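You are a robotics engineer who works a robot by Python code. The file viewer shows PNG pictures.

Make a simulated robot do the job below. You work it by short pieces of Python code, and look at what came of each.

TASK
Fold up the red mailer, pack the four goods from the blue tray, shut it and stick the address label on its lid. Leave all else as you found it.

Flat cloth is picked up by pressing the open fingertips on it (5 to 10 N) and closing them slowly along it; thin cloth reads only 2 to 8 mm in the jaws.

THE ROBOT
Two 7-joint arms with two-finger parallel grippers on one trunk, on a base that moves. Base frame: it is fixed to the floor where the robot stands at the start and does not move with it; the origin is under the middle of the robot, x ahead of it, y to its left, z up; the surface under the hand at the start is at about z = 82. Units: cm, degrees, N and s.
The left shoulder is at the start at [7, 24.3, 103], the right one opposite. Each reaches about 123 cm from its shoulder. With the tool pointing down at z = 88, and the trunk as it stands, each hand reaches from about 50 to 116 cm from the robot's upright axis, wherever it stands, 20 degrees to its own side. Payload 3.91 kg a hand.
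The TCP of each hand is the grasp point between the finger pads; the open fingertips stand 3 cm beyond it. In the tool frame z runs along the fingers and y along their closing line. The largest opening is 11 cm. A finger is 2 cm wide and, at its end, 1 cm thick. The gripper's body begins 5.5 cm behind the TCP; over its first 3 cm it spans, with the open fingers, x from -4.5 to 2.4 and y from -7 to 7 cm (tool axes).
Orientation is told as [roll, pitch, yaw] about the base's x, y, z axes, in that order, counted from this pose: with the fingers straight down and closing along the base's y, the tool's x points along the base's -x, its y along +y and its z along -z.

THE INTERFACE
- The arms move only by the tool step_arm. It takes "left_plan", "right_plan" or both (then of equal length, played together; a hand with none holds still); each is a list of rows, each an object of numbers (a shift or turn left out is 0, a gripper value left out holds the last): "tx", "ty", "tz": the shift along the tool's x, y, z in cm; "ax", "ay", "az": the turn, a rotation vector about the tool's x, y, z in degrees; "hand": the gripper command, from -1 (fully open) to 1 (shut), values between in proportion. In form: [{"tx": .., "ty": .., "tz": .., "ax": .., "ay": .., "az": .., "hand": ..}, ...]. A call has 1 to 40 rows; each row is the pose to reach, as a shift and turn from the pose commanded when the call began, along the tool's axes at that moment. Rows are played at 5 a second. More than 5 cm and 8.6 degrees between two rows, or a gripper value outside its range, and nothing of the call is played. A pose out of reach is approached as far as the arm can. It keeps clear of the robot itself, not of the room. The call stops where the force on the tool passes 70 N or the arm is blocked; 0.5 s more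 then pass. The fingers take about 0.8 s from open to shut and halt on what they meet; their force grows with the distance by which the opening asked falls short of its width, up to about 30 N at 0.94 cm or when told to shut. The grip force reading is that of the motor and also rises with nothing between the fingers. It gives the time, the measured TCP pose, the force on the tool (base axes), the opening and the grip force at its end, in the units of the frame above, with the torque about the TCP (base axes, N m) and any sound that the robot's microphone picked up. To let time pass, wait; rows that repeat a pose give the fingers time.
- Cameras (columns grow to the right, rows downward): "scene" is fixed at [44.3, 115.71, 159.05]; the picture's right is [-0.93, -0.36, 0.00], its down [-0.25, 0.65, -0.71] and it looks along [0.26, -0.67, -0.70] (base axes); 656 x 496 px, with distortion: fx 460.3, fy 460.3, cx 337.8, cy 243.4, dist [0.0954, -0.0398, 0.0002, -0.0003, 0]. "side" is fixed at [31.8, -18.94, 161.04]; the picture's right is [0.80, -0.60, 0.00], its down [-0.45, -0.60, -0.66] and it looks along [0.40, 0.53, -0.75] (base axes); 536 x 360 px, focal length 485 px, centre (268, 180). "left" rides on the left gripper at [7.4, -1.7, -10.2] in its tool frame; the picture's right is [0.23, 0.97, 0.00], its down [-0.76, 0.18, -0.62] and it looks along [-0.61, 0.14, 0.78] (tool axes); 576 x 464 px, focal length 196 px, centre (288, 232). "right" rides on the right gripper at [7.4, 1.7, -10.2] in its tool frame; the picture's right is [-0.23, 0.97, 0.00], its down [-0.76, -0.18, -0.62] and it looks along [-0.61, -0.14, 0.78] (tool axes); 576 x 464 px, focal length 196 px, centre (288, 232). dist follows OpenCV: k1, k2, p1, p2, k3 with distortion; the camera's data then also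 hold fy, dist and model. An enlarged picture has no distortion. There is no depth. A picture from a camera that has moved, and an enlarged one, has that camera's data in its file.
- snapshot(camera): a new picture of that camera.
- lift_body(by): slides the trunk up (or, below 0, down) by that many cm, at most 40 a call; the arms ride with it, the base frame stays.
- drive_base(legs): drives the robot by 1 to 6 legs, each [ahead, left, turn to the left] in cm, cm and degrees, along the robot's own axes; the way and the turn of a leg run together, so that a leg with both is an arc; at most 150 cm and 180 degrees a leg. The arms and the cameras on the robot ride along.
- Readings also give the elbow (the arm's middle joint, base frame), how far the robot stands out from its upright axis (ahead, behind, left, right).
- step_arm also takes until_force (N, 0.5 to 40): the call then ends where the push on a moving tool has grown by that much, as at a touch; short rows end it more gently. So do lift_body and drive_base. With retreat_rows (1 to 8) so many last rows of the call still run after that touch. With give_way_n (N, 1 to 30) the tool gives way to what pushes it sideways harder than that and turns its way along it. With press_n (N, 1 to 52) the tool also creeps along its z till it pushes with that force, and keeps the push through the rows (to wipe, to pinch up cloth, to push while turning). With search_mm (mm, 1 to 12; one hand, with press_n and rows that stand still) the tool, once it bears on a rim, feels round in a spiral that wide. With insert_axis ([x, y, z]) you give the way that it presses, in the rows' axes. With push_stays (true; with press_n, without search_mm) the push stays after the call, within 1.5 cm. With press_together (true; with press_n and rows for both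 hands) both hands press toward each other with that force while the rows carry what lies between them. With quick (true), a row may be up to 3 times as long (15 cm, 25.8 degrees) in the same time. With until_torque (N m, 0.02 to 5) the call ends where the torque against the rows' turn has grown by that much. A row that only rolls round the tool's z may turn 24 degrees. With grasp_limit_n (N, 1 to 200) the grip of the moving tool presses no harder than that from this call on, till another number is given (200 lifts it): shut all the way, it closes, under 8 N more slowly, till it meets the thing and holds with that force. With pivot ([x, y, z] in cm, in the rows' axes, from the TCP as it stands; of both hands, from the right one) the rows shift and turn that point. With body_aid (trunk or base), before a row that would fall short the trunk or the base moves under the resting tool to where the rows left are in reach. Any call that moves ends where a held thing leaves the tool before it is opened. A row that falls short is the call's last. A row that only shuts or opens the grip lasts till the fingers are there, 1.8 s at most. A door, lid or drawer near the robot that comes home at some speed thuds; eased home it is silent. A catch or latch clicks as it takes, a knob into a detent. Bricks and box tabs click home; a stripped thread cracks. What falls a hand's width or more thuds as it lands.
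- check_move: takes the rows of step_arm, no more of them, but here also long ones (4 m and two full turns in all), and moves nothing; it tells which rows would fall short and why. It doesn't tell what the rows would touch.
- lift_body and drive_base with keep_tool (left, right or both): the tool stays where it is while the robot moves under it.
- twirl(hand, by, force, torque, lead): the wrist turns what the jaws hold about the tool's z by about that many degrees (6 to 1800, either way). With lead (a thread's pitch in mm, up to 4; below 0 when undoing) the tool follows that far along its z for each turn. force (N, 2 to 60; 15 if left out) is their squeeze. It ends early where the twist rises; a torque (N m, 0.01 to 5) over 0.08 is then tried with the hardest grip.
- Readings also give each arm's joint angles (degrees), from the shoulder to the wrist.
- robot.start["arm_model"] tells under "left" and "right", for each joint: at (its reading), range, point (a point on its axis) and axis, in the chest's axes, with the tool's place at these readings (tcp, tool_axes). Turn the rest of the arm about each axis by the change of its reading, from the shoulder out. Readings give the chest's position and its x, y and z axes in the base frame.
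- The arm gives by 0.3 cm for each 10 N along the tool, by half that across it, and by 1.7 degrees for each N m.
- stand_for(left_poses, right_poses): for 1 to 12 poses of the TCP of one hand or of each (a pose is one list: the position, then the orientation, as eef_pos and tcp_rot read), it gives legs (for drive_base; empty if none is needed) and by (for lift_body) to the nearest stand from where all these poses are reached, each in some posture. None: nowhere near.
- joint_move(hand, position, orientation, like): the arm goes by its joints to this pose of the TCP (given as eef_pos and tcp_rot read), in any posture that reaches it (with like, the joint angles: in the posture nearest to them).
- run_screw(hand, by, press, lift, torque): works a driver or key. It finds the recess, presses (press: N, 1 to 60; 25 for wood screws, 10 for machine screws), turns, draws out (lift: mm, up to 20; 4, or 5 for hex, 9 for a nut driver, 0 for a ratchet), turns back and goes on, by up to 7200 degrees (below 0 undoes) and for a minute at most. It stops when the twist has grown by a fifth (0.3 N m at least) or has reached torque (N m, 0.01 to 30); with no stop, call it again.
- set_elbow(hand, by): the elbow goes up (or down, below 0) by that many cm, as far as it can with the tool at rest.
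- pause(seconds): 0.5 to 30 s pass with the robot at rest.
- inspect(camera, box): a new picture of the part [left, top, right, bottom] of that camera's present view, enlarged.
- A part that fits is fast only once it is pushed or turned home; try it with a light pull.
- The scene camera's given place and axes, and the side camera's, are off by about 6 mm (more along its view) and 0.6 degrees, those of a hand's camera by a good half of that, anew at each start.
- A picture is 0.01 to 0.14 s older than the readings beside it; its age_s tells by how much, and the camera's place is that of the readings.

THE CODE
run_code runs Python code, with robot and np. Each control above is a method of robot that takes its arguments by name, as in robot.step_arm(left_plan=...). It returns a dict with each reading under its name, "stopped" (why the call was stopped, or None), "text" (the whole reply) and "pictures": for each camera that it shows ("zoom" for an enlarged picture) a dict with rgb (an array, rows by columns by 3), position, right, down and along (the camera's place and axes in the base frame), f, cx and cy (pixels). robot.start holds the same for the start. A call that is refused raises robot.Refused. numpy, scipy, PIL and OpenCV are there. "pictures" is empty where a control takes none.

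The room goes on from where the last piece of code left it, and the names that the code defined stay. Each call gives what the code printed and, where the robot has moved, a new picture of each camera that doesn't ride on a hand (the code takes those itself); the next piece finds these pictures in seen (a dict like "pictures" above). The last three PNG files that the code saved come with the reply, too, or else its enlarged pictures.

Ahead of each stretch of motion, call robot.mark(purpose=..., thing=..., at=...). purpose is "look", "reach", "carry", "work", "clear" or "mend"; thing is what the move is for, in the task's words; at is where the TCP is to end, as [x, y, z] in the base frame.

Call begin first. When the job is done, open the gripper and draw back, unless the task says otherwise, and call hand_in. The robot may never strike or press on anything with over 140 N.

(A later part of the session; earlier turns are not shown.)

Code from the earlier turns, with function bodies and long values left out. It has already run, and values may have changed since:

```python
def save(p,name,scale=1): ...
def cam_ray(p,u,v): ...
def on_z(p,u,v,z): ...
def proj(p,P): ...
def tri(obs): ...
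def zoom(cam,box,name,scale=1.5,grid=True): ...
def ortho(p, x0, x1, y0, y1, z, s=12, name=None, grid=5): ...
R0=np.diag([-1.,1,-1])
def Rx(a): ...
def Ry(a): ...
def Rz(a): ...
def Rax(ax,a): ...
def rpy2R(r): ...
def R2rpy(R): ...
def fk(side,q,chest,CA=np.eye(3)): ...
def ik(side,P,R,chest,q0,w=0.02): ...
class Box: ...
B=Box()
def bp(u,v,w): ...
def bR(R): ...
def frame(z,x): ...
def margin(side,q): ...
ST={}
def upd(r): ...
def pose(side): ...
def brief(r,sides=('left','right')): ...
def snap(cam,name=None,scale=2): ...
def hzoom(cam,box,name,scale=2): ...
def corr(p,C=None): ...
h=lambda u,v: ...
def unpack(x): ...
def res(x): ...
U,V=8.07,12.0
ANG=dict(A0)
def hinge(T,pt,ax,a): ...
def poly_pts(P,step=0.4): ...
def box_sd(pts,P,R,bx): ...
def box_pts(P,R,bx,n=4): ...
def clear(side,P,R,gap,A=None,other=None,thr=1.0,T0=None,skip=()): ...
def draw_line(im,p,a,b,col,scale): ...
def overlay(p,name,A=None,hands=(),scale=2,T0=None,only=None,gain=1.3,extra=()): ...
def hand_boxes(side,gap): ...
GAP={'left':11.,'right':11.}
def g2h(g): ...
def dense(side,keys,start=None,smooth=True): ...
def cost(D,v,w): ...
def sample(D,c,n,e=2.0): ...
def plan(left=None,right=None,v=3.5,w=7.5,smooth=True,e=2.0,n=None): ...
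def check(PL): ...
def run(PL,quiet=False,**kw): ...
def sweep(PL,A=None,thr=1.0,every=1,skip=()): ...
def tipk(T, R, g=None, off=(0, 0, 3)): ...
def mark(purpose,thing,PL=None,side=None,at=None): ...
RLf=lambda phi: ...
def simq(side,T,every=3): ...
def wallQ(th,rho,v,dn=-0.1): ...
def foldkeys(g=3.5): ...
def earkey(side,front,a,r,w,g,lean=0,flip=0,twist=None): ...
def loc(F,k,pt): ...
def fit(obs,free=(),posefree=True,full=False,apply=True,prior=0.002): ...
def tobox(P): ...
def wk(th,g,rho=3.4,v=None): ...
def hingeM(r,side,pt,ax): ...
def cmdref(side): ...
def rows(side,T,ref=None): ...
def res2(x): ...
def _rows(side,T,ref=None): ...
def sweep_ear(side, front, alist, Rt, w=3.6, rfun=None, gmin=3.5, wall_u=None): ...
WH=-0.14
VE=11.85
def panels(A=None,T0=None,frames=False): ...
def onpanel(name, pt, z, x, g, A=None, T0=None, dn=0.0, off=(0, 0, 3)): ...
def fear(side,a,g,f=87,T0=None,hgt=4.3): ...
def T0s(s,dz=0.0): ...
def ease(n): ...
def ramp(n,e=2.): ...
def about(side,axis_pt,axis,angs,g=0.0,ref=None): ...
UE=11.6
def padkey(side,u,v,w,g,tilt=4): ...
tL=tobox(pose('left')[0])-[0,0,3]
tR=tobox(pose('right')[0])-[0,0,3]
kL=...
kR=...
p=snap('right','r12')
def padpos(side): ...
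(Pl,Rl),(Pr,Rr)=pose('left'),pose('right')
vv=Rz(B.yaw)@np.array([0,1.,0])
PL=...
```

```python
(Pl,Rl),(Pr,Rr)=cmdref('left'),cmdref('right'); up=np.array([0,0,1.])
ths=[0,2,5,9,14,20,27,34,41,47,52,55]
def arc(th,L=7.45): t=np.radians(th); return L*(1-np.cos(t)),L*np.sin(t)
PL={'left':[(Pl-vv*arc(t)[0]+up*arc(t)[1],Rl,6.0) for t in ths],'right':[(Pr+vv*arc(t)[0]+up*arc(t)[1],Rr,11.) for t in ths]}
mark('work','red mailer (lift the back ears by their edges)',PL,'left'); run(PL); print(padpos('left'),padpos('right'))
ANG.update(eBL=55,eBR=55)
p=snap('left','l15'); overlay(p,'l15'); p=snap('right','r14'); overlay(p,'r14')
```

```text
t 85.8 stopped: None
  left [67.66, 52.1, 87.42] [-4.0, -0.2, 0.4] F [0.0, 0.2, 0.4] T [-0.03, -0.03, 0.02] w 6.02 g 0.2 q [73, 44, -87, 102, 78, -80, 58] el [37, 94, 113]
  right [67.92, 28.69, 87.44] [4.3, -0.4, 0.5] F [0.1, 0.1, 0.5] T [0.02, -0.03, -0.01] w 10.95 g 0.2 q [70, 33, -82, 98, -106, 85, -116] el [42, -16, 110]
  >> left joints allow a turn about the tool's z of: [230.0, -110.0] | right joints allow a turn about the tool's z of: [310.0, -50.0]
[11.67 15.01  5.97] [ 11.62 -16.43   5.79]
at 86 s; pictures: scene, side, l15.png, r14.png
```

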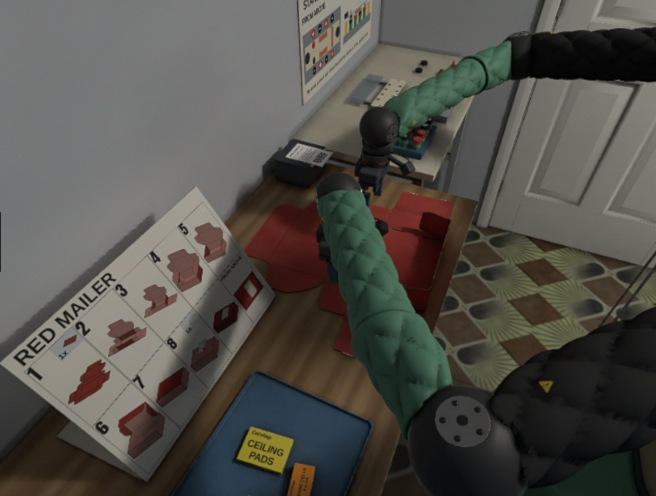

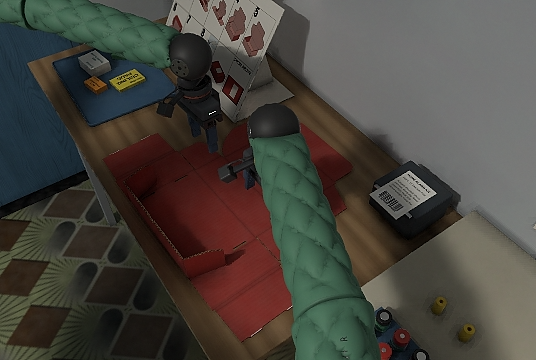

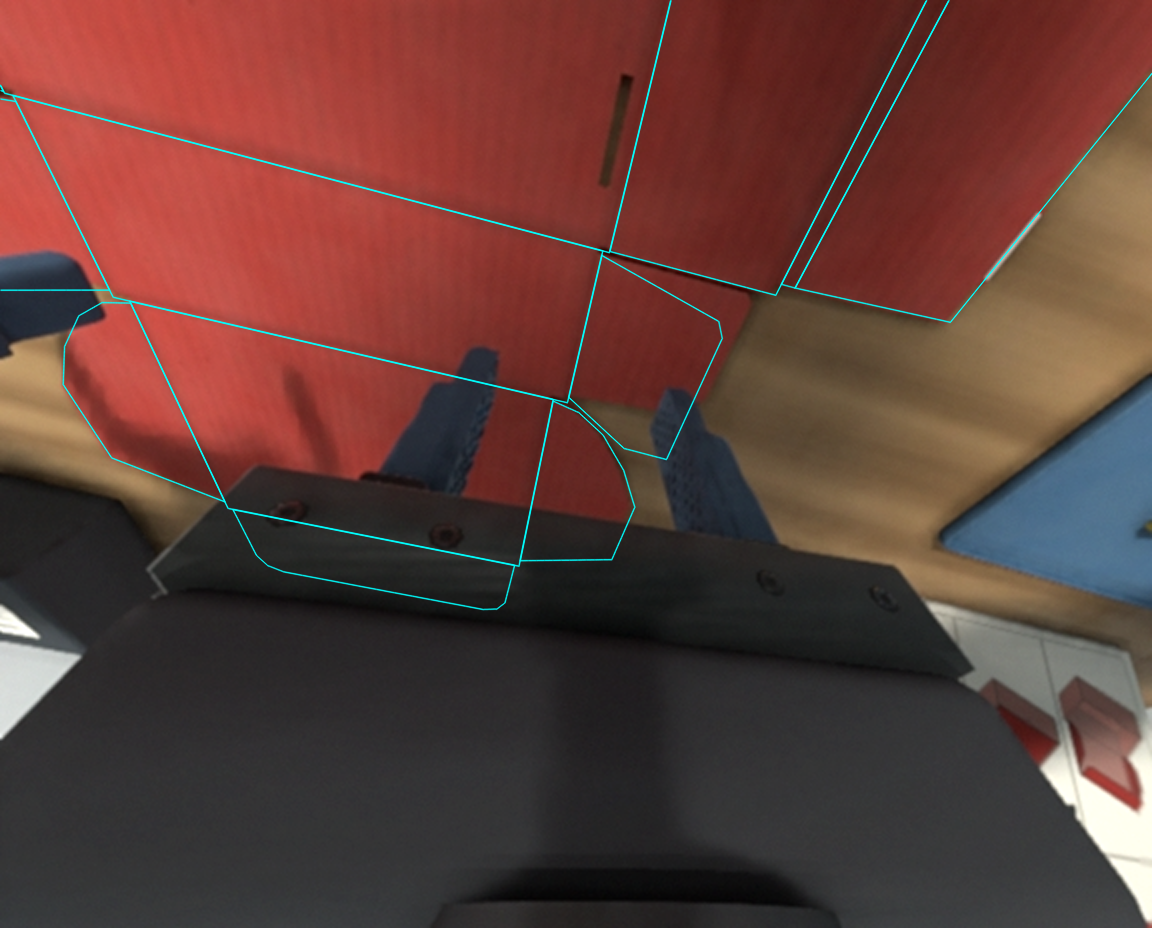

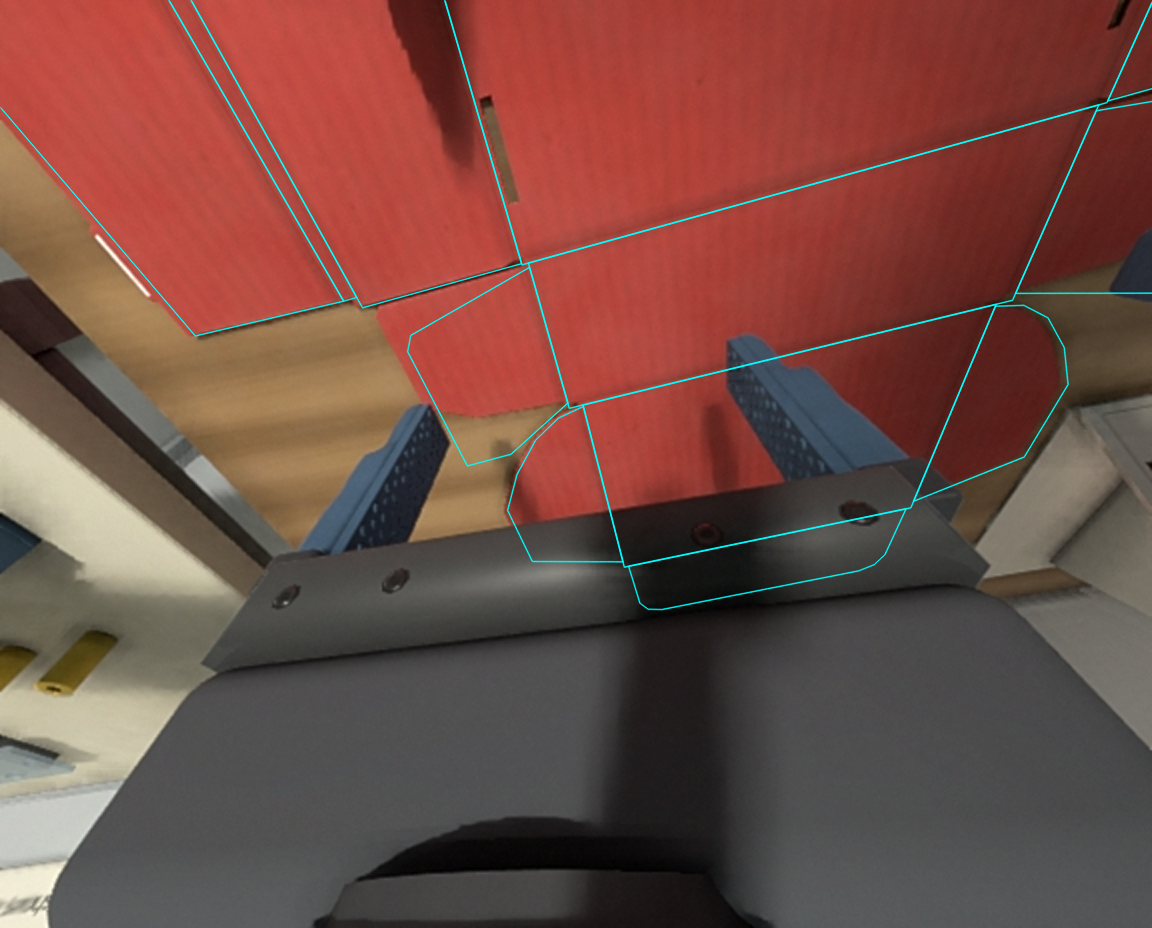

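```python
ANG.update(eBL=0,eBR=0)
def fwall(v,g,hgt=3.3,f=87,T0=None): return onpanel('f',(-U-hgt,v),(1,0,0),(0,1,0),g,{'f':f},T0)
kR=[tipk((4,-9,9.3),Rz(-35)@R0,7),tipk((-6.5,-4.3,9.5),Rz(-85)@R0,3.5),fwall(-3.8,3.0,hgt=7.8),fwall(-3.8,3.0)]
kL=[padkey('left',UE,19.5,4.8,6.5,tilt=25),padkey('left',UE,21.6,1.3,7.0,tilt=45)]
PL=plan(kL,kR,v=3); check(PL); sweep(PL,thr=0.5)
def rolled(a,v0=-20):
    Rr=Rax(Rz(B.yaw)@[1,0,0],a); p0=bp(0,v0,-0.28); return (Rr@Rz(B.yaw),p0+Rr@(B.c-p0))
print(clear('left',*PL['left'][-1],T0=rolled(8),other=('right',*fwall(-3.8,0.3,T0=rolled(8))),thr=1.5))
print(panels(T0=rolled(8))['eBL'].round(1))
```

```text
16 rows: every row is in reach
['tip-1/eBL:1.2', 'tip+1/table:0.9']
[[64.3 51.4 82.5]
 [64.2 58.4 83.5]
 [64.6 58.8 83.6]
 [69.7 58.9 83.6]
 [71.  56.5 83.3]
 [71.4 51.4 82.5]]
at 86 s; pictures: scene, side
```

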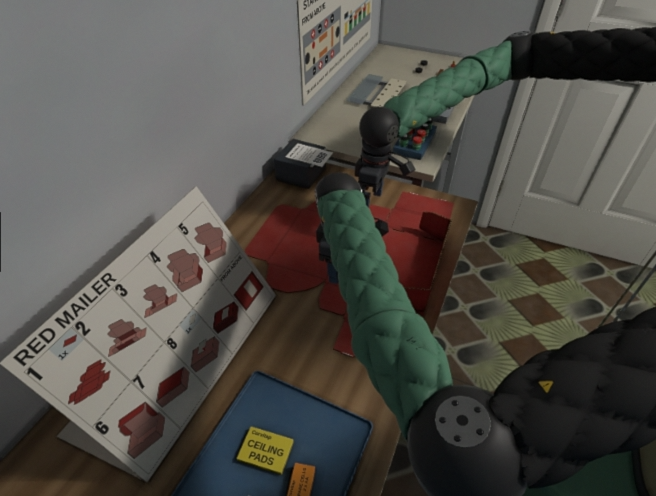

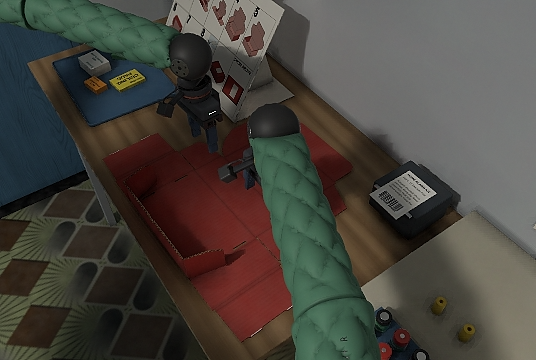

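```python
kL[-1]=padkey('left',UE,21.6,1.3,8.0,tilt=45)
PL=plan(kL,kR,v=3)
mark('mend','red mailer (tip it to get under the left back ear)',PL,'right'); run(PL,grasp_limit_n=200)
P,R=pose('right'); run({'right':[(P,R,0.0)]*2})
HOLD=pose('right')
ua=Rz(B.yaw)@np.array([1.,0,0])
PL={'right':about('right',bp(0,-20,-0.28),ua,7*ramp(7))}
mark('work','red mailer (tip it to get under the left back ear)',PL); run(PL)
p=snap('left','l16'); overlay(p,'l16',T0=rolled(7)); p=hzoom('side',[90,100,380,350],'s16'); overlay(p,'s16',T0=rolled(7))
```

```text
t 89.4 stopped: None
  left [67.45, 60.8, 84.32] [-44.9, 0.4, 0.8] F [-0.9, -0.1, 0.5] T [-0.03, -0.02, 0.0] w 8.04 g 0.1 q [56, 56, -72, 96, 112, -57, 23] el [26, 102, 108]
  right [47.67, 35.82, 84.64] [2.5, 0.2, -89.1] F [-0.1, -1.0, -0.5] T [-0.02, -0.02, 0.01] w 2.98 g 0.1 q [59, 30, -81, 120, -120, 96, -5] el [39, -14, 100]
  >> left joints allow a turn about the tool's z of: [190.0, -180.0] | right joints allow a turn about the tool's z of: [190.0, -180.0]
  off right [-0.14 -0.02  0.24] 0.6
t 90.4 stopped: None
  left [67.43, 60.79, 84.31] [-44.8, 0.4, 0.7] F [-0.1, -0.4, -0.2] T [0.02, -0.02, 0.03] w 8.04 g 0.1 q [56, 56, -72, 96, 112, -57, 23] el [26, 102, 108]
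  right [47.67, 35.86, 84.62] [2.6, 0.0, -89.2] F [0.5, 0.5, -0.1] T [-0.04, -0.06, -0.02] w 0.27 g 30.1 q [59, 30, -81, 120, -120, 96, -5] el [39, -14, 100]
  >> right joints allow a turn about the tool's z of: [190.0, -180.0] | left_mean force: [-0.08, 0.06, -0.05] | right_mean force: [0.09, -0.02, 0.04]
t 92.1 stopped: None
  left [67.42, 60.8, 84.31] [-44.8, 0.4, 0.7] F [0.2, 0.1, 0.3] T [-0.03, 0.0, 0.01] w 8.04 g 0.0 q [56, 56, -72, 96, 112, -57, 23] el [26, 102, 108]
  right [47.9, 35.06, 86.57] [2.5, 7.0, -89.3] F [-0.3, 0.2, -0.1] T [-0.19, 0.02, -0.06] w 0.27 g 29.6 q [58, 33, -78, 122, -118, 91, -7] el [38, -16, 101]
  >> right joints allow a turn about the tool's z of: [200.0, -170.0]
  off right [0.22 0.13 0.02] 0.1
at 92 s; pictures: scene, side, l16.png, s16.png
```

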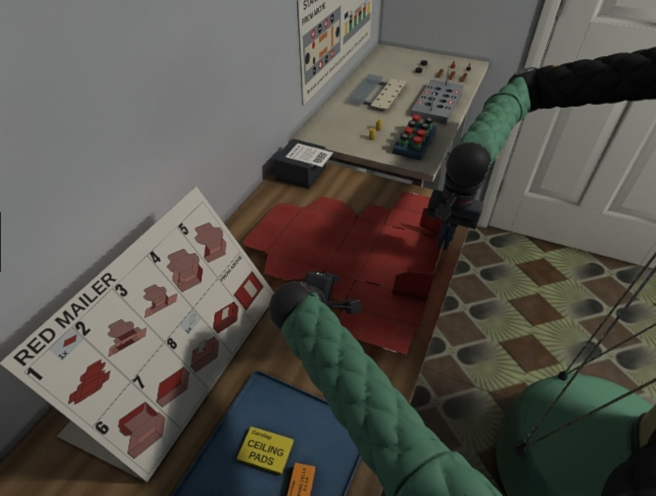

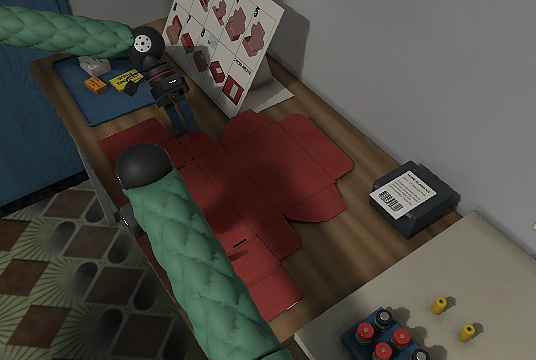

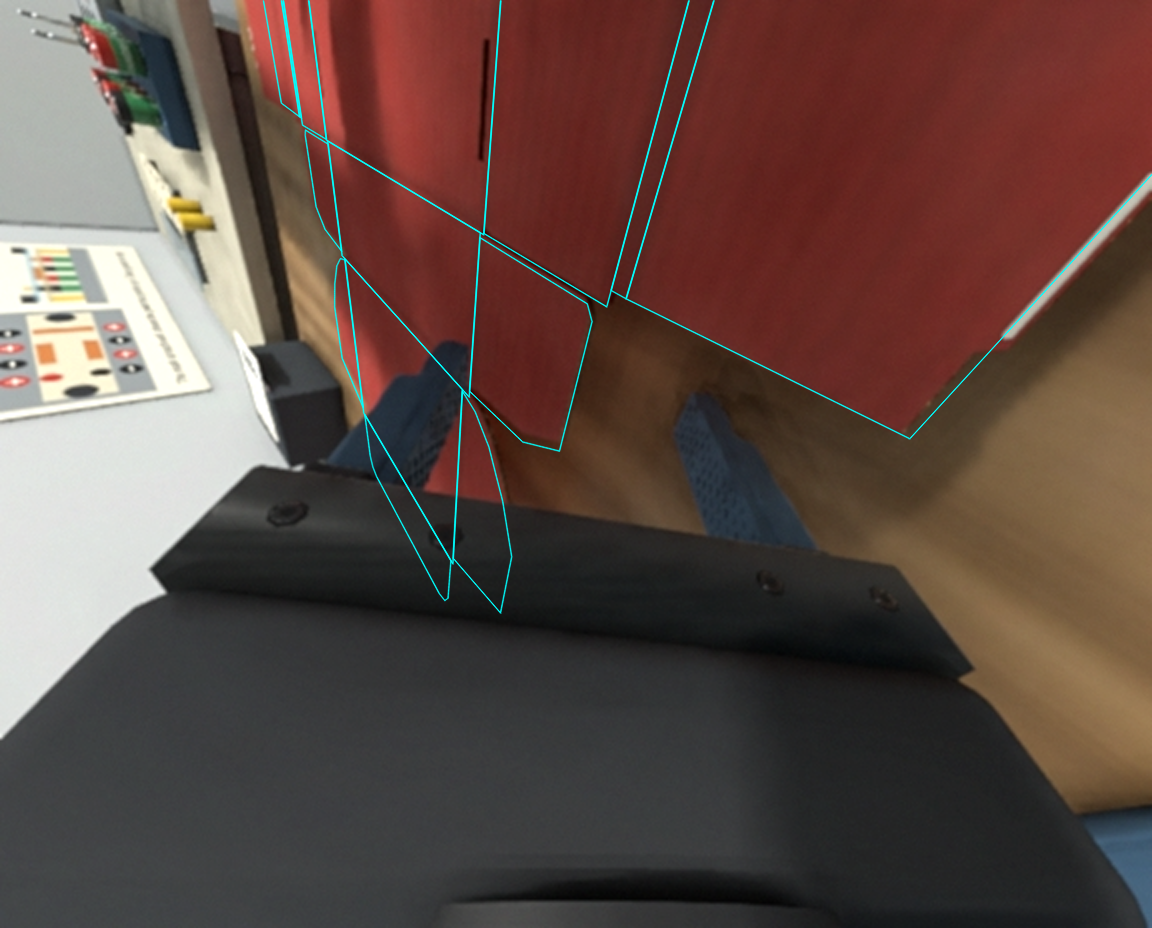

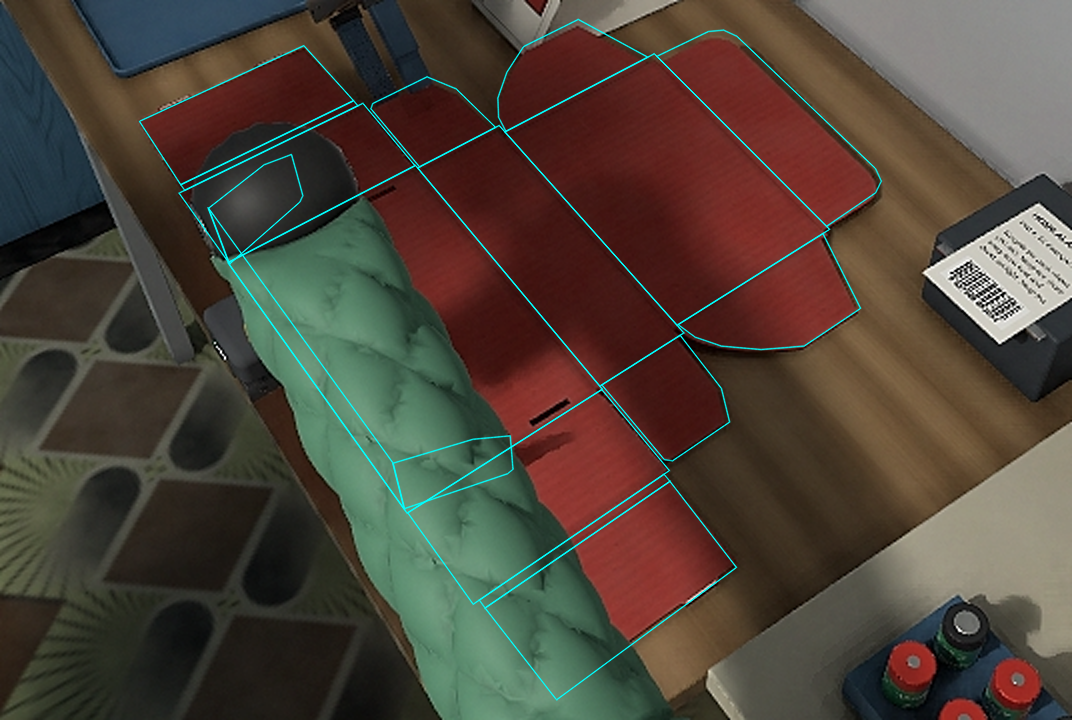

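```python
def earQ(th,rho,dn=0.16): t=np.radians(th); return VE+rho*np.cos(t)+dn*np.sin(t), WH+rho*np.sin(t)-dn*np.cos(t)
def bk(side,th,rho,g,tilt): return padkey(side,UE,*earQ(th,rho),g,tilt)
def pad(T,n): return T+[T[-1]]*(n-len(T))
def seg(side,start,keys,n=None,v=1.5,w=6,e=1.0):
    D=dense(side,keys,start=start); c=cost(D,v,w); return sample(D,c,n or int(np.ceil(c[-1]+e)),e)
def scoop_ear(side,other,hold,press=0.2,n1=4,n2=6,amax=155):
    cur=(*pose(side),GAP[side]); k1=padkey(side,UE,16.6,1.6,8.0,45); k2=bk(side,45,4.5,7.0,45)
    K=[bk(side,70,5.2,5.5,36),bk(side,95,5.7,4.0,25),bk(side,120,6,3.2,15),bk(side,140,6,3.2,10),bk(side,amax,6,3.2,10)]
    T=seg(side,cur,[k1],n1,e=0.6)+seg(side,k1,[k2],n2,e=0.3)+seg(side,k2,K,v=1.3,e=1.2); T+=[T[-1]]*2
    o=(*pose(other),0.0); O=[o]*n1+seg(other,o,[(hold[0]-[0,0,press],hold[1],0.0)],n2,e=0.6)
    return {side:T,other:pad(O,len(T))}
PL=scoop_ear('left','right',HOLD); check(PL)
mark('work','red mailer (fold the left back ear)',PL,'left'); run(PL); print(padpos('left'))
ANG.update(eBL=155)
p=snap('left','l17'); overlay(p,'l17'); p=hzoom('side',[90,100,380,350],'s17'); overlay(p,'s17')
```

```text
22 rows: every row is in reach
t 96.5 stopped: None
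  left [67.77, 45.07, 84.2] [-10.3, -0.4, 0.6] F [0.6, -0.5, 0.1] T [-0.02, -0.04, 0.03] w 3.17 g 0.3 q [72, 39, -88, 99, 78, -73, 60] el [39, 90, 111]
  right [47.62, 35.81, 84.63] [2.8, 0.1, -89.2] F [0.2, 0.6, 3.6] T [0.56, -0.07, -0.13] w 0.27 g 30.5 q [59, 30, -81, 120, -120, 96, -5] el [39, -14, 100]
  >> left joints allow a turn about the tool's z of: [230.0, -110.0] | right joints allow a turn about the tool's z of: [190.0, -180.0] | left_mean force: [0.52, 0.23, 0.61] | right_mean force: [0.12, -0.93, 4.7]
  off left [ 0.07 -0.24  0.18] 0.5
[11.69  6.21  2.72]
at 97 s; pictures: scene, side, l17.png, s17.png
```

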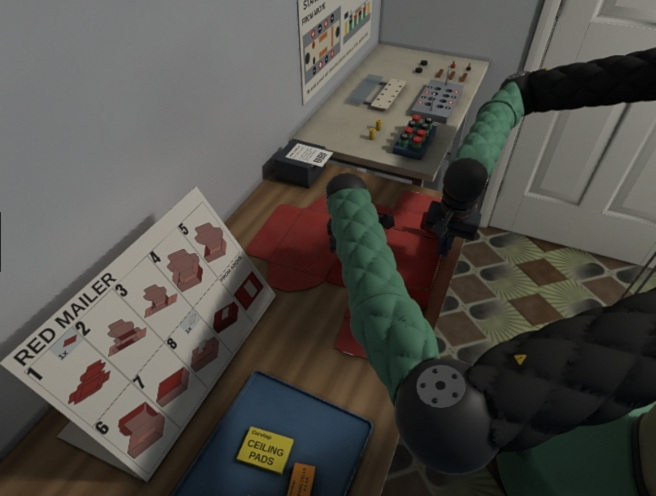

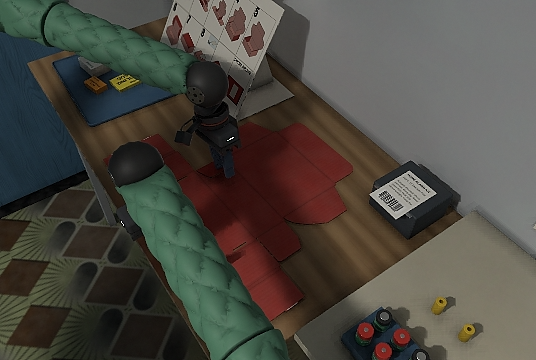

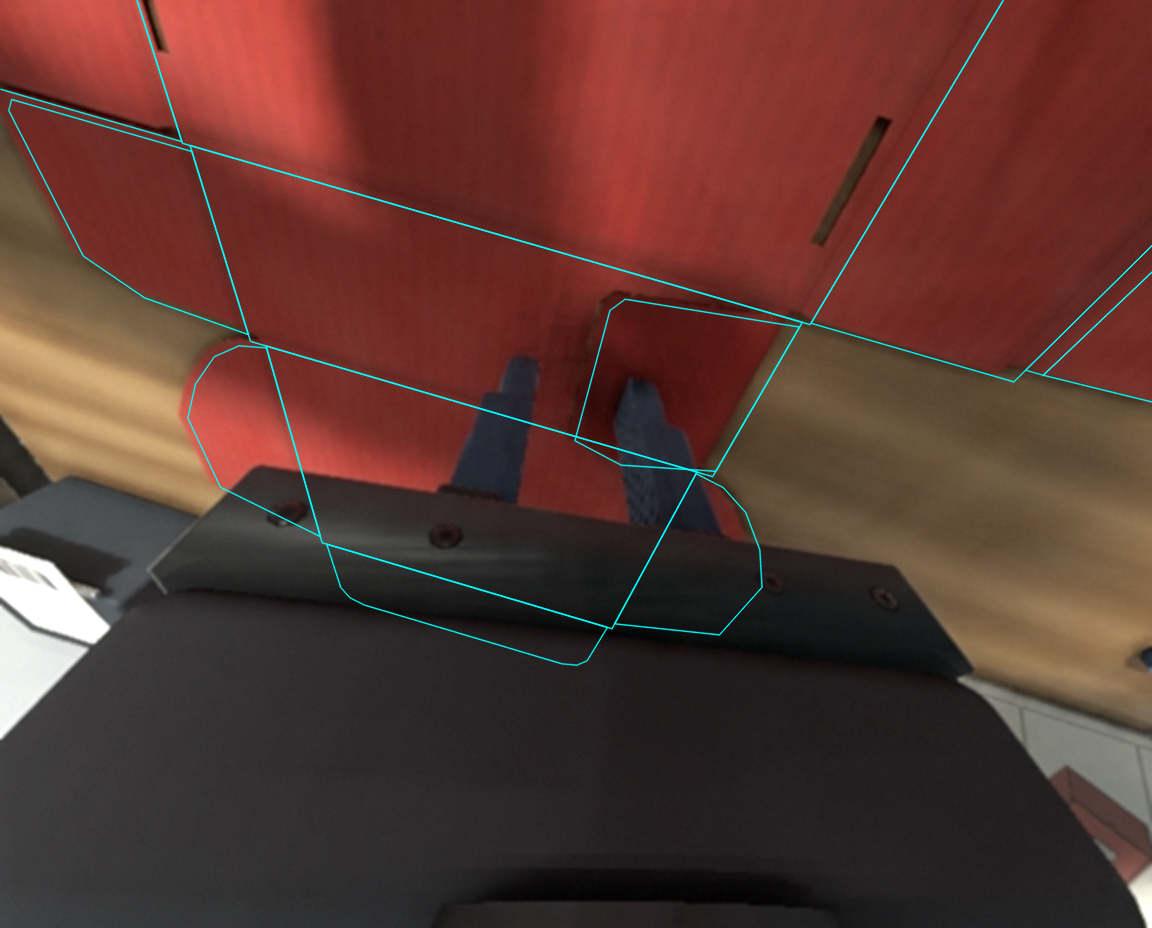

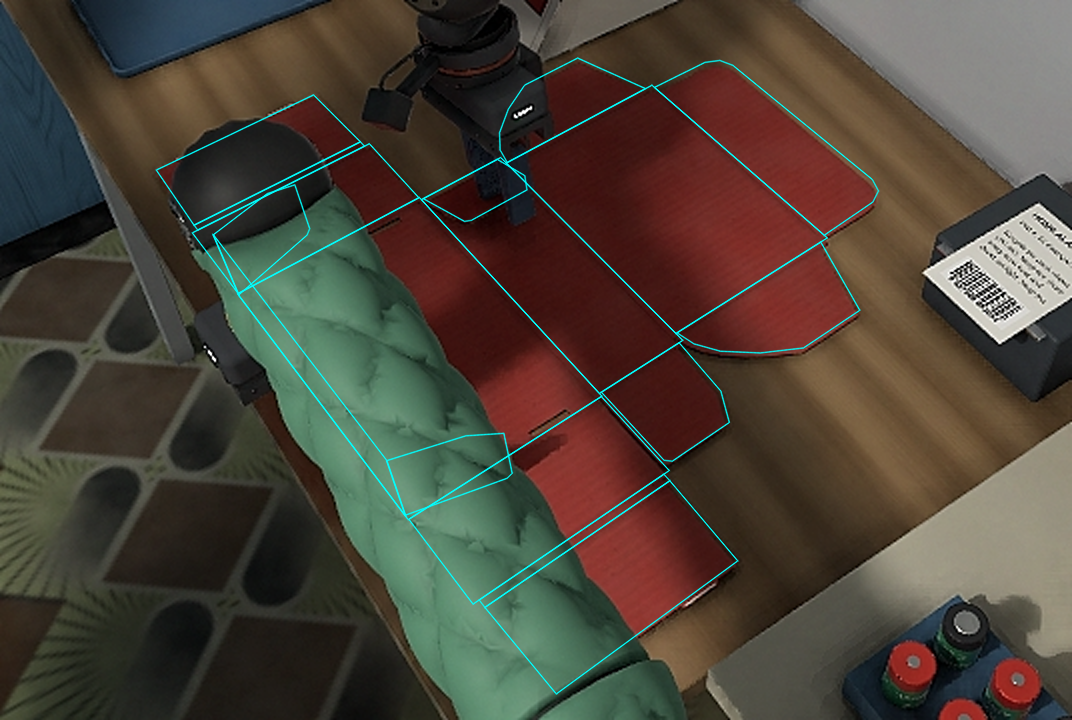

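```python
P,R=pose('left')
PL={'left':[(P+[0,-0.08*i,-0.3*i],R,3.2) for i in (1,2,3,4)]}
mark('work','red mailer (crease the left back ear)',PL); r=run(PL,until_force=2.5); pp=padpos('left'); print(pp, 180-np.degrees(np.arctan2(pp[2]-WH-0.15,VE-pp[1]-0.06)))
```

```text
t 97.7 stopped: None
  left [67.94, 44.79, 83.18] [-10.3, -0.4, 0.6] F [-0.8, -0.6, 0.8] T [-0.01, 0.0, 0.0] w 3.16 g 0.2 q [71, 39, -88, 98, 78, -73, 60] el [40, 89, 111]
  right [47.62, 35.81, 84.63] [2.8, 0.3, -89.2] F [-0.2, 0.9, 5.0] T [-0.34, -0.01, -0.16] w 0.27 g 30.1 q [59, 30, -81, 120, -120, 96, -5] el [39, -14, 100]
  >> left joints allow a turn about the tool's z of: [230.0, -110.0]
  off left [0.17 0.04 0.18] 0.0
[11.86  5.93  1.7 ] 163.91265538620058
at 98 s; pictures: scene, side
```

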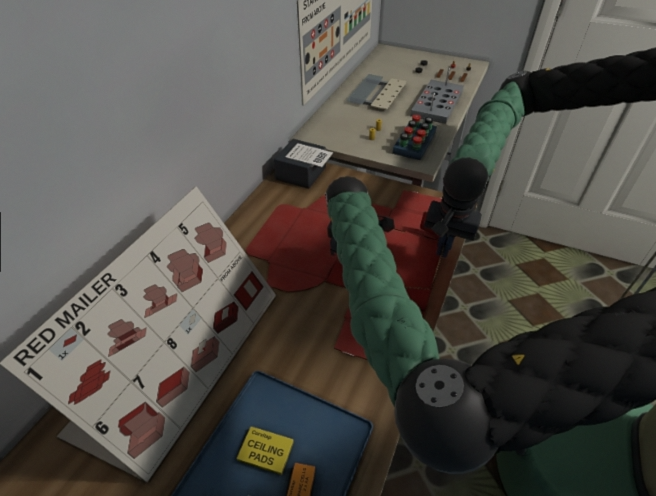

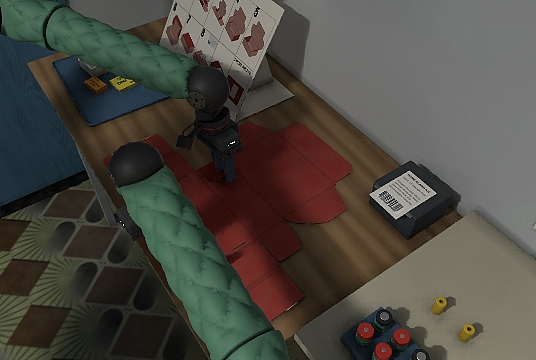

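```python
B.c=B.c+[0,-0.2,0]
ANG.update(eBL=88)
kL=[bk('left',145,6,3.2,10),bk('left',120,6,3.2,10),bk('left',95,6.3,3.2,8),padkey('left',UE-0.5,13.3,9.0,3.2,5),tipk((2,9,10.5),Rz(-45)@R0,3.0),tipk((-7.5,4.6,9.8),Rz(-88)@R0,3.0),fwall(4.2,3.0,hgt=7.5),fwall(4.2,3.0)]
P,R=pose('right')
kR=[(P+[0,0,0.3],R,2.5),(P+[0,-0.3,5.5],R,3.0),tipk((-1,-12,10.5),Rx(8)@Rz(-45)@R0,6),padkey('right',UE-1,20.5,6.5,8,tilt=35),padkey('right',UE,21.6,1.3,8.0,tilt=45)]
PLl=plan(kL,v=2.6); n=len(PLl['left'])
PLr=plan(right=kR,v=3,n=n-2); c=(*cmdref('right'),0.0)
PL={'left':PLl['left'],'right':[c,(c[0],c[1],2.5)]+[(a,b,max(g,2.5)) for a,b,g in PLr['right']]}
check(PL); sweep({s_:PL[s_][5:] for s_ in PL},thr=0.4)
```

```text
21 rows: every row is in reach
at 98 s; pictures: scene, side
```

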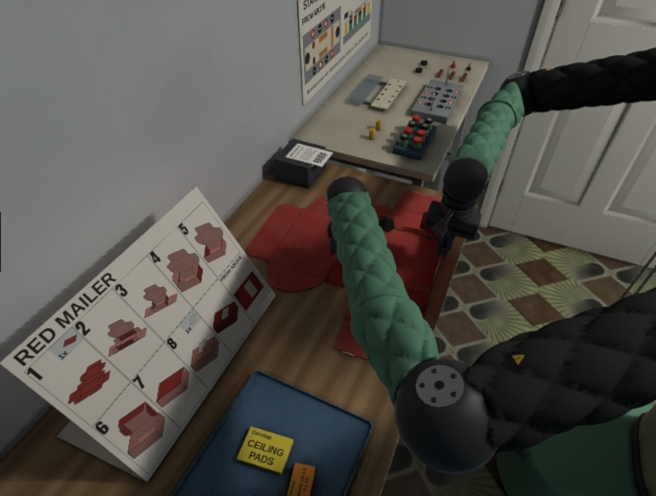

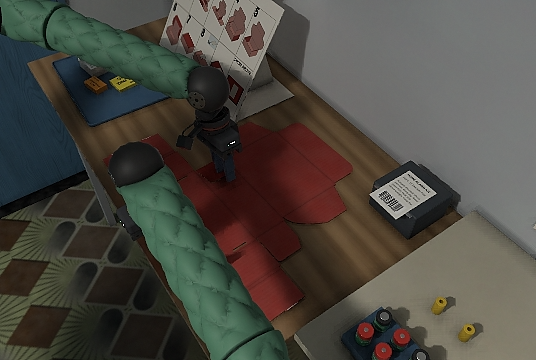

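```python
PLr=plan(right=kR,v=3.3,w=8); m=len(PLr['right'])+6
PL={'left':plan(kL,n=m)['left'],'right':[c]*5+[(c[0],c[1],2.5)]+[(a,b,max(g,2.5)) for a,b,g in PLr['right']]}
sweep({s_:PL[s_][7:] for s_ in PL},thr=0.4)
mark('reach','red mailer (front wall and right back ear)',PL,'left'); run(PL,grasp_limit_n=200)
p=snap('left','l18'); overlay(p,'l18'); p=snap('right','r15'); overlay(p,'r15'); p=hzoom('side',[90,100,380,350],'s18'); overlay(p,'s18')
```

```text
t 103.7 stopped: None
  left [47.66, 43.67, 84.44] [2.7, 0.2, -89.3] F [1.5, -0.3, -0.2] T [-0.05, 0.01, 0.01] w 3.17 g 0.0 q [76, 42, -101, 125, 67, -80, -3] el [38, 92, 114]
  right [67.86, 18.81, 84.67] [45.0, -0.2, 0.6] F [0.1, -1.2, -0.4] T [-0.02, 0.0, 0.02] w 7.96 g 0.0 q [52, 47, -65, 97, -80, 59, -147] el [29, -27, 102]
  >> left joints allow a turn about the tool's z of: [180.0, -200.0] | right joints allow a turn about the tool's z of: [360.0, -20.0]
at 104 s; pictures: scene, side, l18.png, r15.png, s18.png
```

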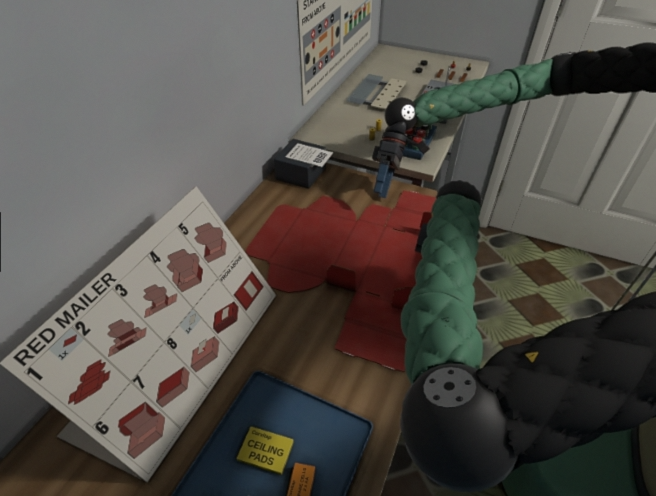

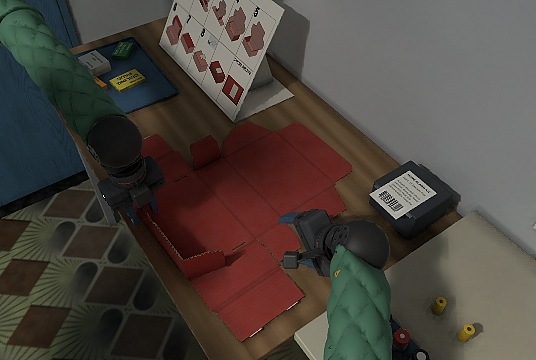

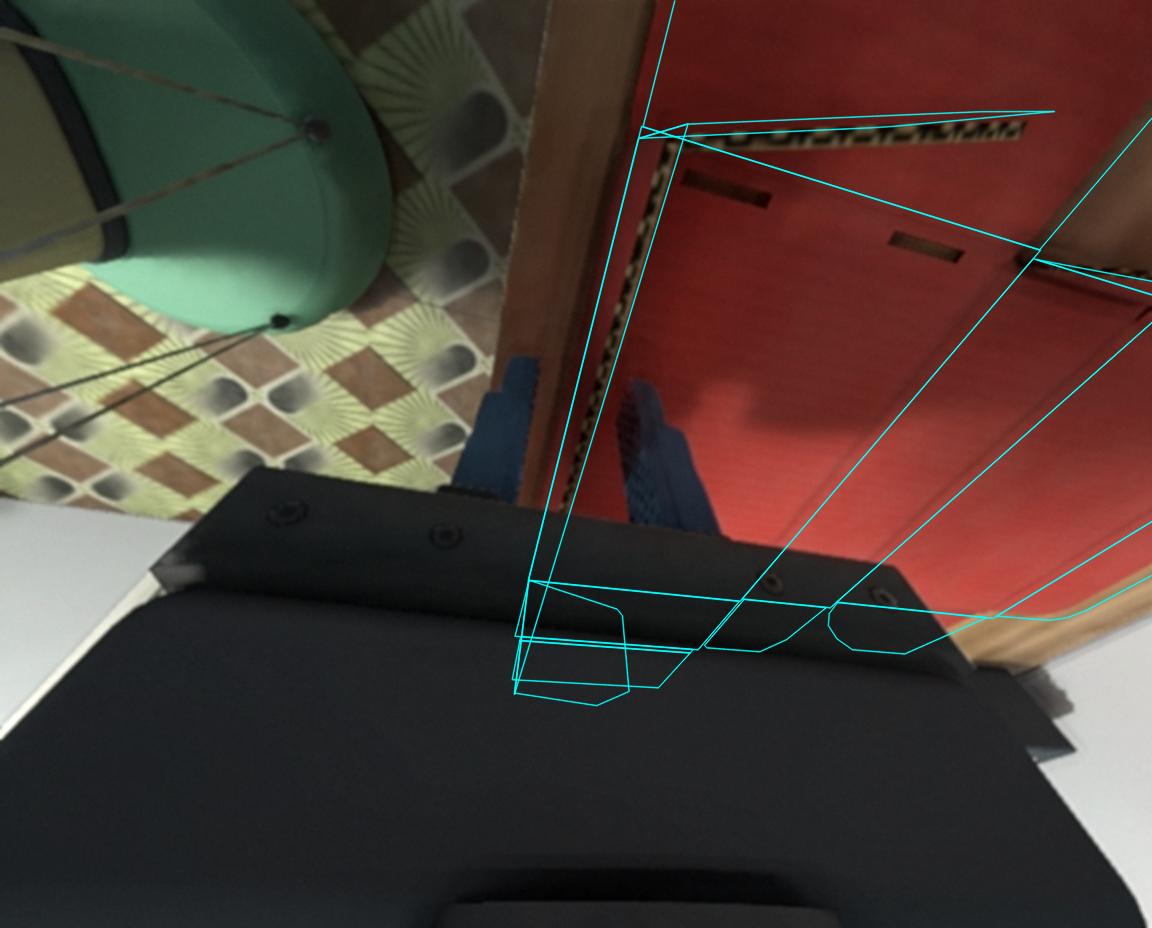

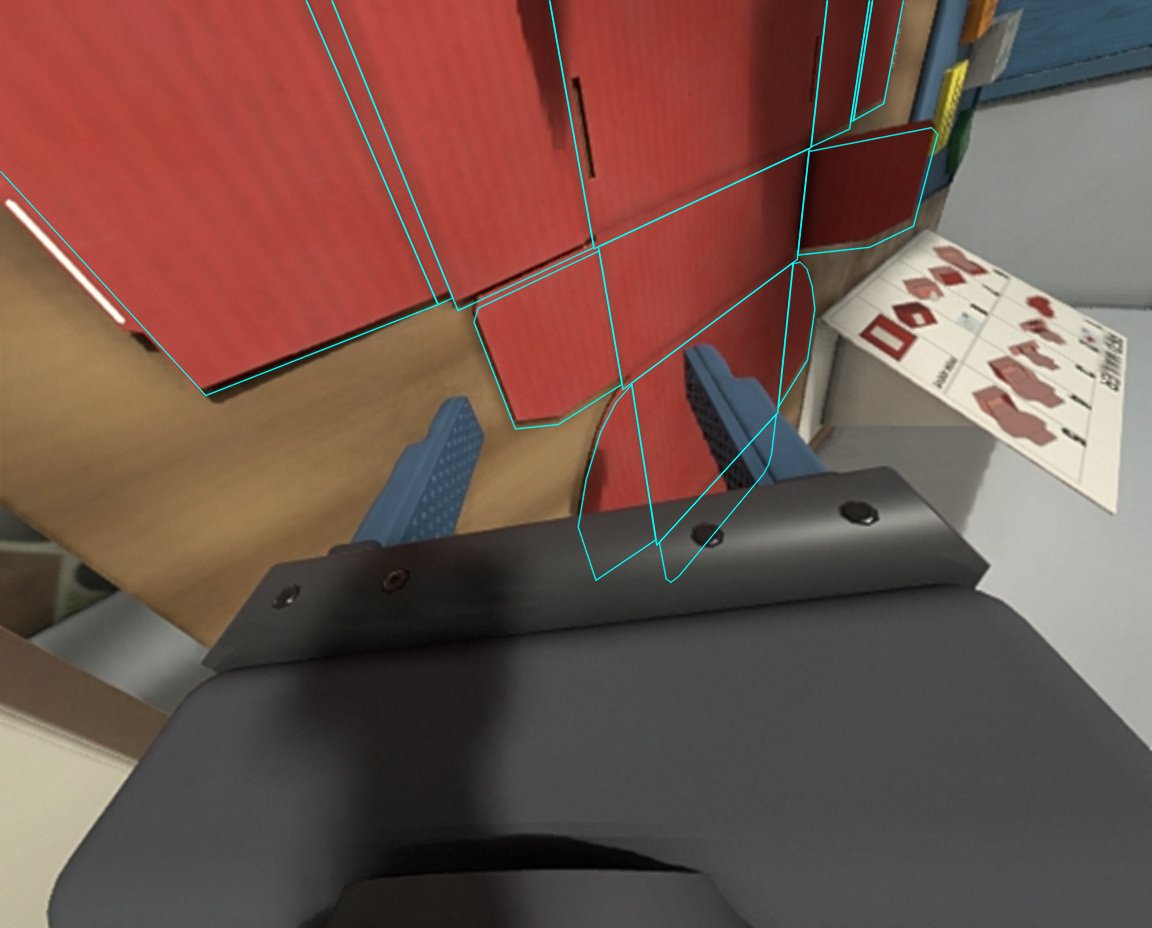

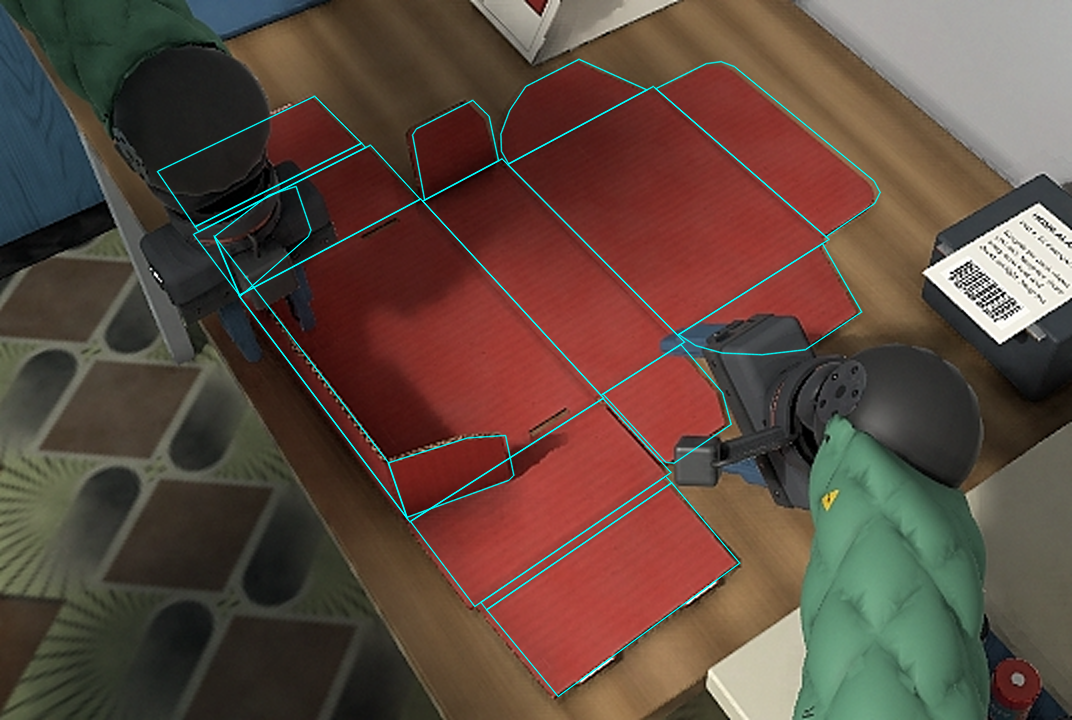

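```python
fit([('l18',1018,260,'base',(8.07,11.85)),('l18',926,247,'base',(4.18,11.45)),('l18',726,189,'base',(-4.18,11.45)),('l18',668,145,'f',(-15.47,11.85)),('r15',584,127,'base',(4.18,-11.45)),('r15',204,388,'s2R',(7.28,-27.88)),('s18',555,697,'s2R',(-7.28,-27.88)),('s18',858,312,'dR',(28,-17.8)),('s18',577,61,'dL',(28,17.8)),('s18',387,462,'f',(-15.47,-11.85)),('s18',468,101,'eBL',(13.8,19.3)),('r15',932,122,'eBL',(8.3,19.0))],['f','eBL'])
P,R=pose('left'); k=fwall(4.2,0.0,f=ANG['f'])
mark('work','red mailer (tip it to get under the right back ear)',at=k[0]+[0,0.8,2]); run({'left':[(k[0],k[1],1.0),k,k]})
HOLD=pose('left'); ua=Rz(B.yaw)@np.array([1.,0,0])
run({'left':about('left',bp(0,20,-0.28),ua,-7*ramp(7))})
p=snap('right','r16'); overlay(p,'r16',T0=rolled(-7,20))
```

```text
pose [55.74 39.35 78.25] 0.99  {'f': np.float64(88.1), 'eBL': np.float64(86.8)} res mm [ 2.9  0.1  2.9  0.4  0.8  0.3  0.4 -1.9  0.2  1.3 -5.   0.6  0.6  2.4
  0.4  0.7 -2.7 -0.6  0.7  2.  -0.1  2.5  0.8 -3.6]
t 104.6 stopped: None
  left [47.44, 43.4, 84.39] [2.2, 0.0, -88.9] F [-0.1, -0.2, 0.8] T [0.14, -0.04, -0.05] w 0.27 g 29.5 q [76, 42, -100, 125, 67, -80, -3] el [38, 92, 114]
  right [67.86, 18.8, 84.67] [44.8, 0.0, 0.5] F [0.5, 0.0, 0.6] T [-0.01, 0.0, 0.03] w 7.96 g 0.1 q [52, 47, -65, 97, -80, 59, -147] el [29, -27, 102]
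  >> left joints allow a turn about the tool's z of: [180.0, -200.0] | left_mean force: [0.29, -0.07, 0.53] | right_mean force: [0.27, -0.06, 0.08]
t 106.5 stopped: None
  left [47.19, 44.49, 86.24] [2.0, -7.1, -89.0] F [-0.1, 0.2, 0.1] T [0.14, -0.03, -0.06] w 0.27 g 30.1 q [75, 46, -98, 127, 69, -74, -6] el [36, 95, 114]
  right [67.86, 18.83, 84.67] [44.8, 0.0, 0.5] F [-0.6, -0.1, 0.1] T [0.02, 0.02, -0.01] w 7.96 g 0.1 q [52, 47, -65, 97, -80, 59, -147] el [29, -27, 102]
  >> left joints allow a turn about the tool's z of: [170.0, -200.0]
  off left [-0.23  0.19 -0.03] 0.2
at 106 s; pictures: scene, side, r16.png
```

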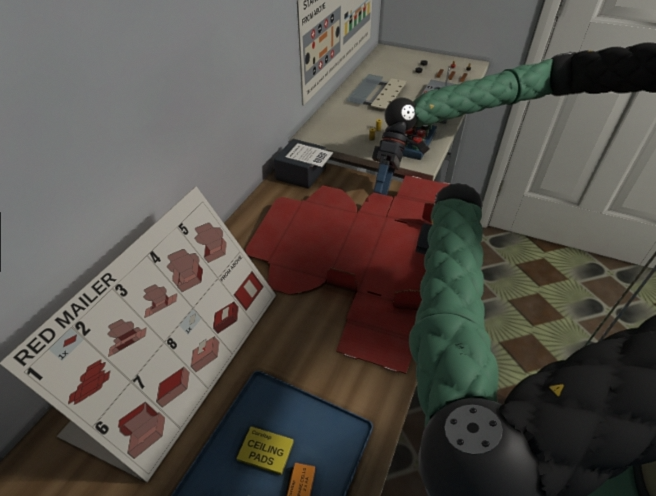

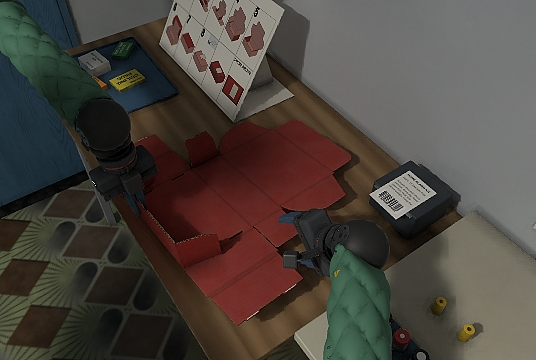

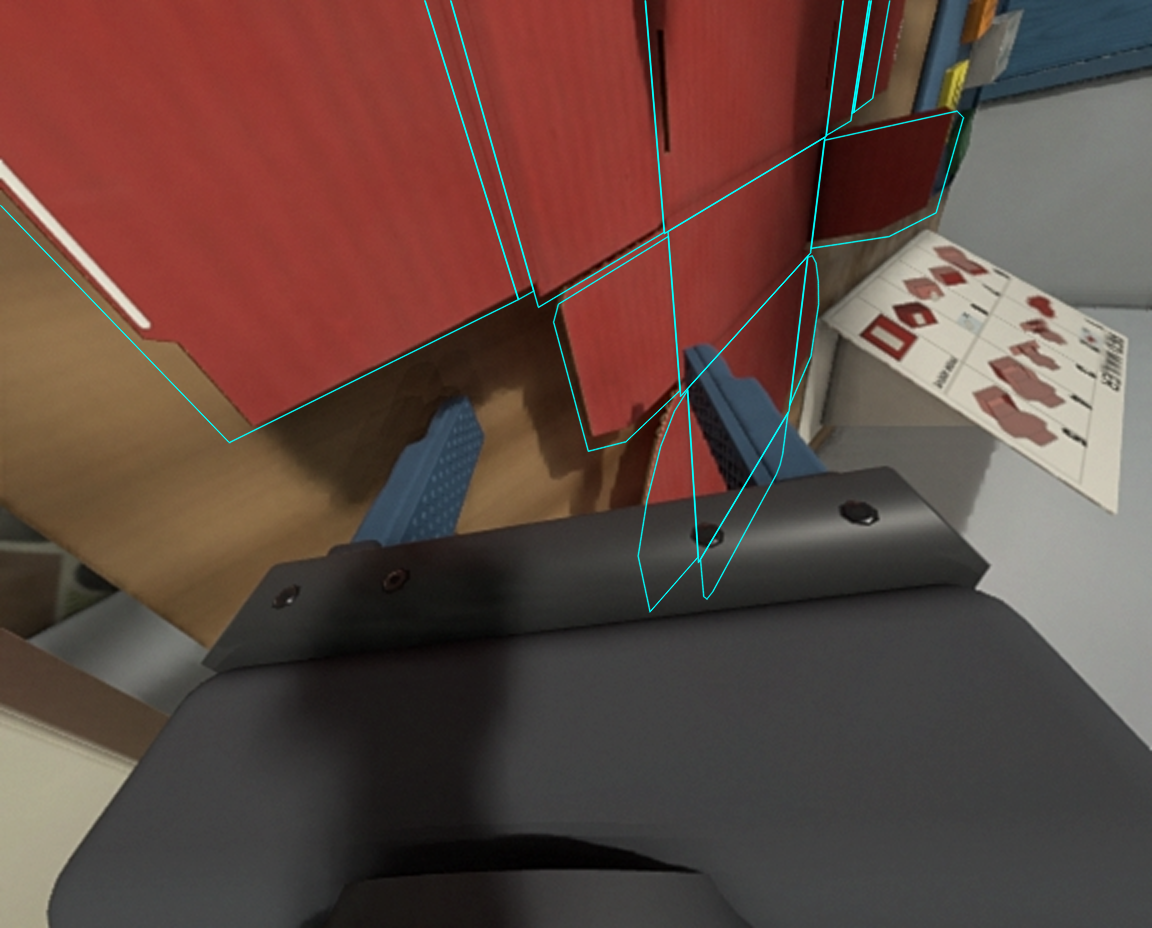

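```python
PL=scoop_ear('right','left',HOLD,press=0.12,amax=165); check(PL)
mark('work','red mailer (fold the right back ear)',PL,'right'); run(PL); print(padpos('right'))
ANG.update(eBR=165)
p=snap('right','r17'); overlay(p,'r17')
def bear(b,g,lam=50,a=89,pt=(11.2,3.2),T0=None):
    l=np.radians(lam); return onpanel('eBR',(pt[0],-(VE+pt[1])),(-np.sin(l),np.cos(l),0),(-np.cos(l),-np.sin(l),0),g,{'b':b,'eBR':a},T0)
for lam in (50,42):
    K=[bk('right',145,6,3.2,10),bk('right',120,6,3.2,8),padkey('right',UE+0.3,13.0,5.6,3.2,3),bear(0,3.0,lam=lam*.6,pt=(12,4.2)),bear(0,3.0,lam=lam)]+[bear(b,0,lam=lam) for b in (0,22,45,68,90)]
    PLt=plan(right=K,v=2); check(PLt)
    for b in (0,45,75,90): print(lam,b,clear('right',*bear(b,0.3,lam=lam),A={'b':b,'eBR':89},other=('left',*pose('left'),0.3),skip=('eBR',),thr=1.2))
```

```text
23 rows: every row is in reach
t 111.9 stopped: None
  left [47.77, 43.34, 84.39] [2.5, 0.1, -88.3] F [-0.4, -1.3, 5.4] T [0.24, -0.03, 0.17] w 0.27 g 30.4 q [76, 42, -100, 125, 67, -80, -2] el [39, 92, 114]
  right [67.52, 34.48, 82.98] [10.1, 0.1, 1.2] F [-0.1, -0.5, 0.9] T [0.0, 0.02, 0.0] w 3.2 g 0.0 q [67, 29, -83, 95, -106, 78, -117] el [42, -13, 106]
  >> left joints allow a turn about the tool's z of: [180.0, -200.0] | right joints allow a turn about the tool's z of: [320.0, -50.0] | left_mean force: [-0.72, -1.14, 6.52] | right_mean force: [-0.27, -0.21, 0.73]
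  off left [ 0.33 -0.06  0.12] 0.7
[11.7  -6.12  1.5 ]
27 rows: every row is in reach
50 0 []
50 45 []
50 75 []
50 90 ['cam/f:0.8', 'cam/eFR:1.2']
26 rows: every row is in reach
42 0 []
42 45 []
42 75 []
42 90 ['cam/f:1.2', 'fin-1/eFR:0.8', 'body/eFR:0.1', 'back/eFR:1.0']
at 112 s; pictures: scene, side, r17.png
```

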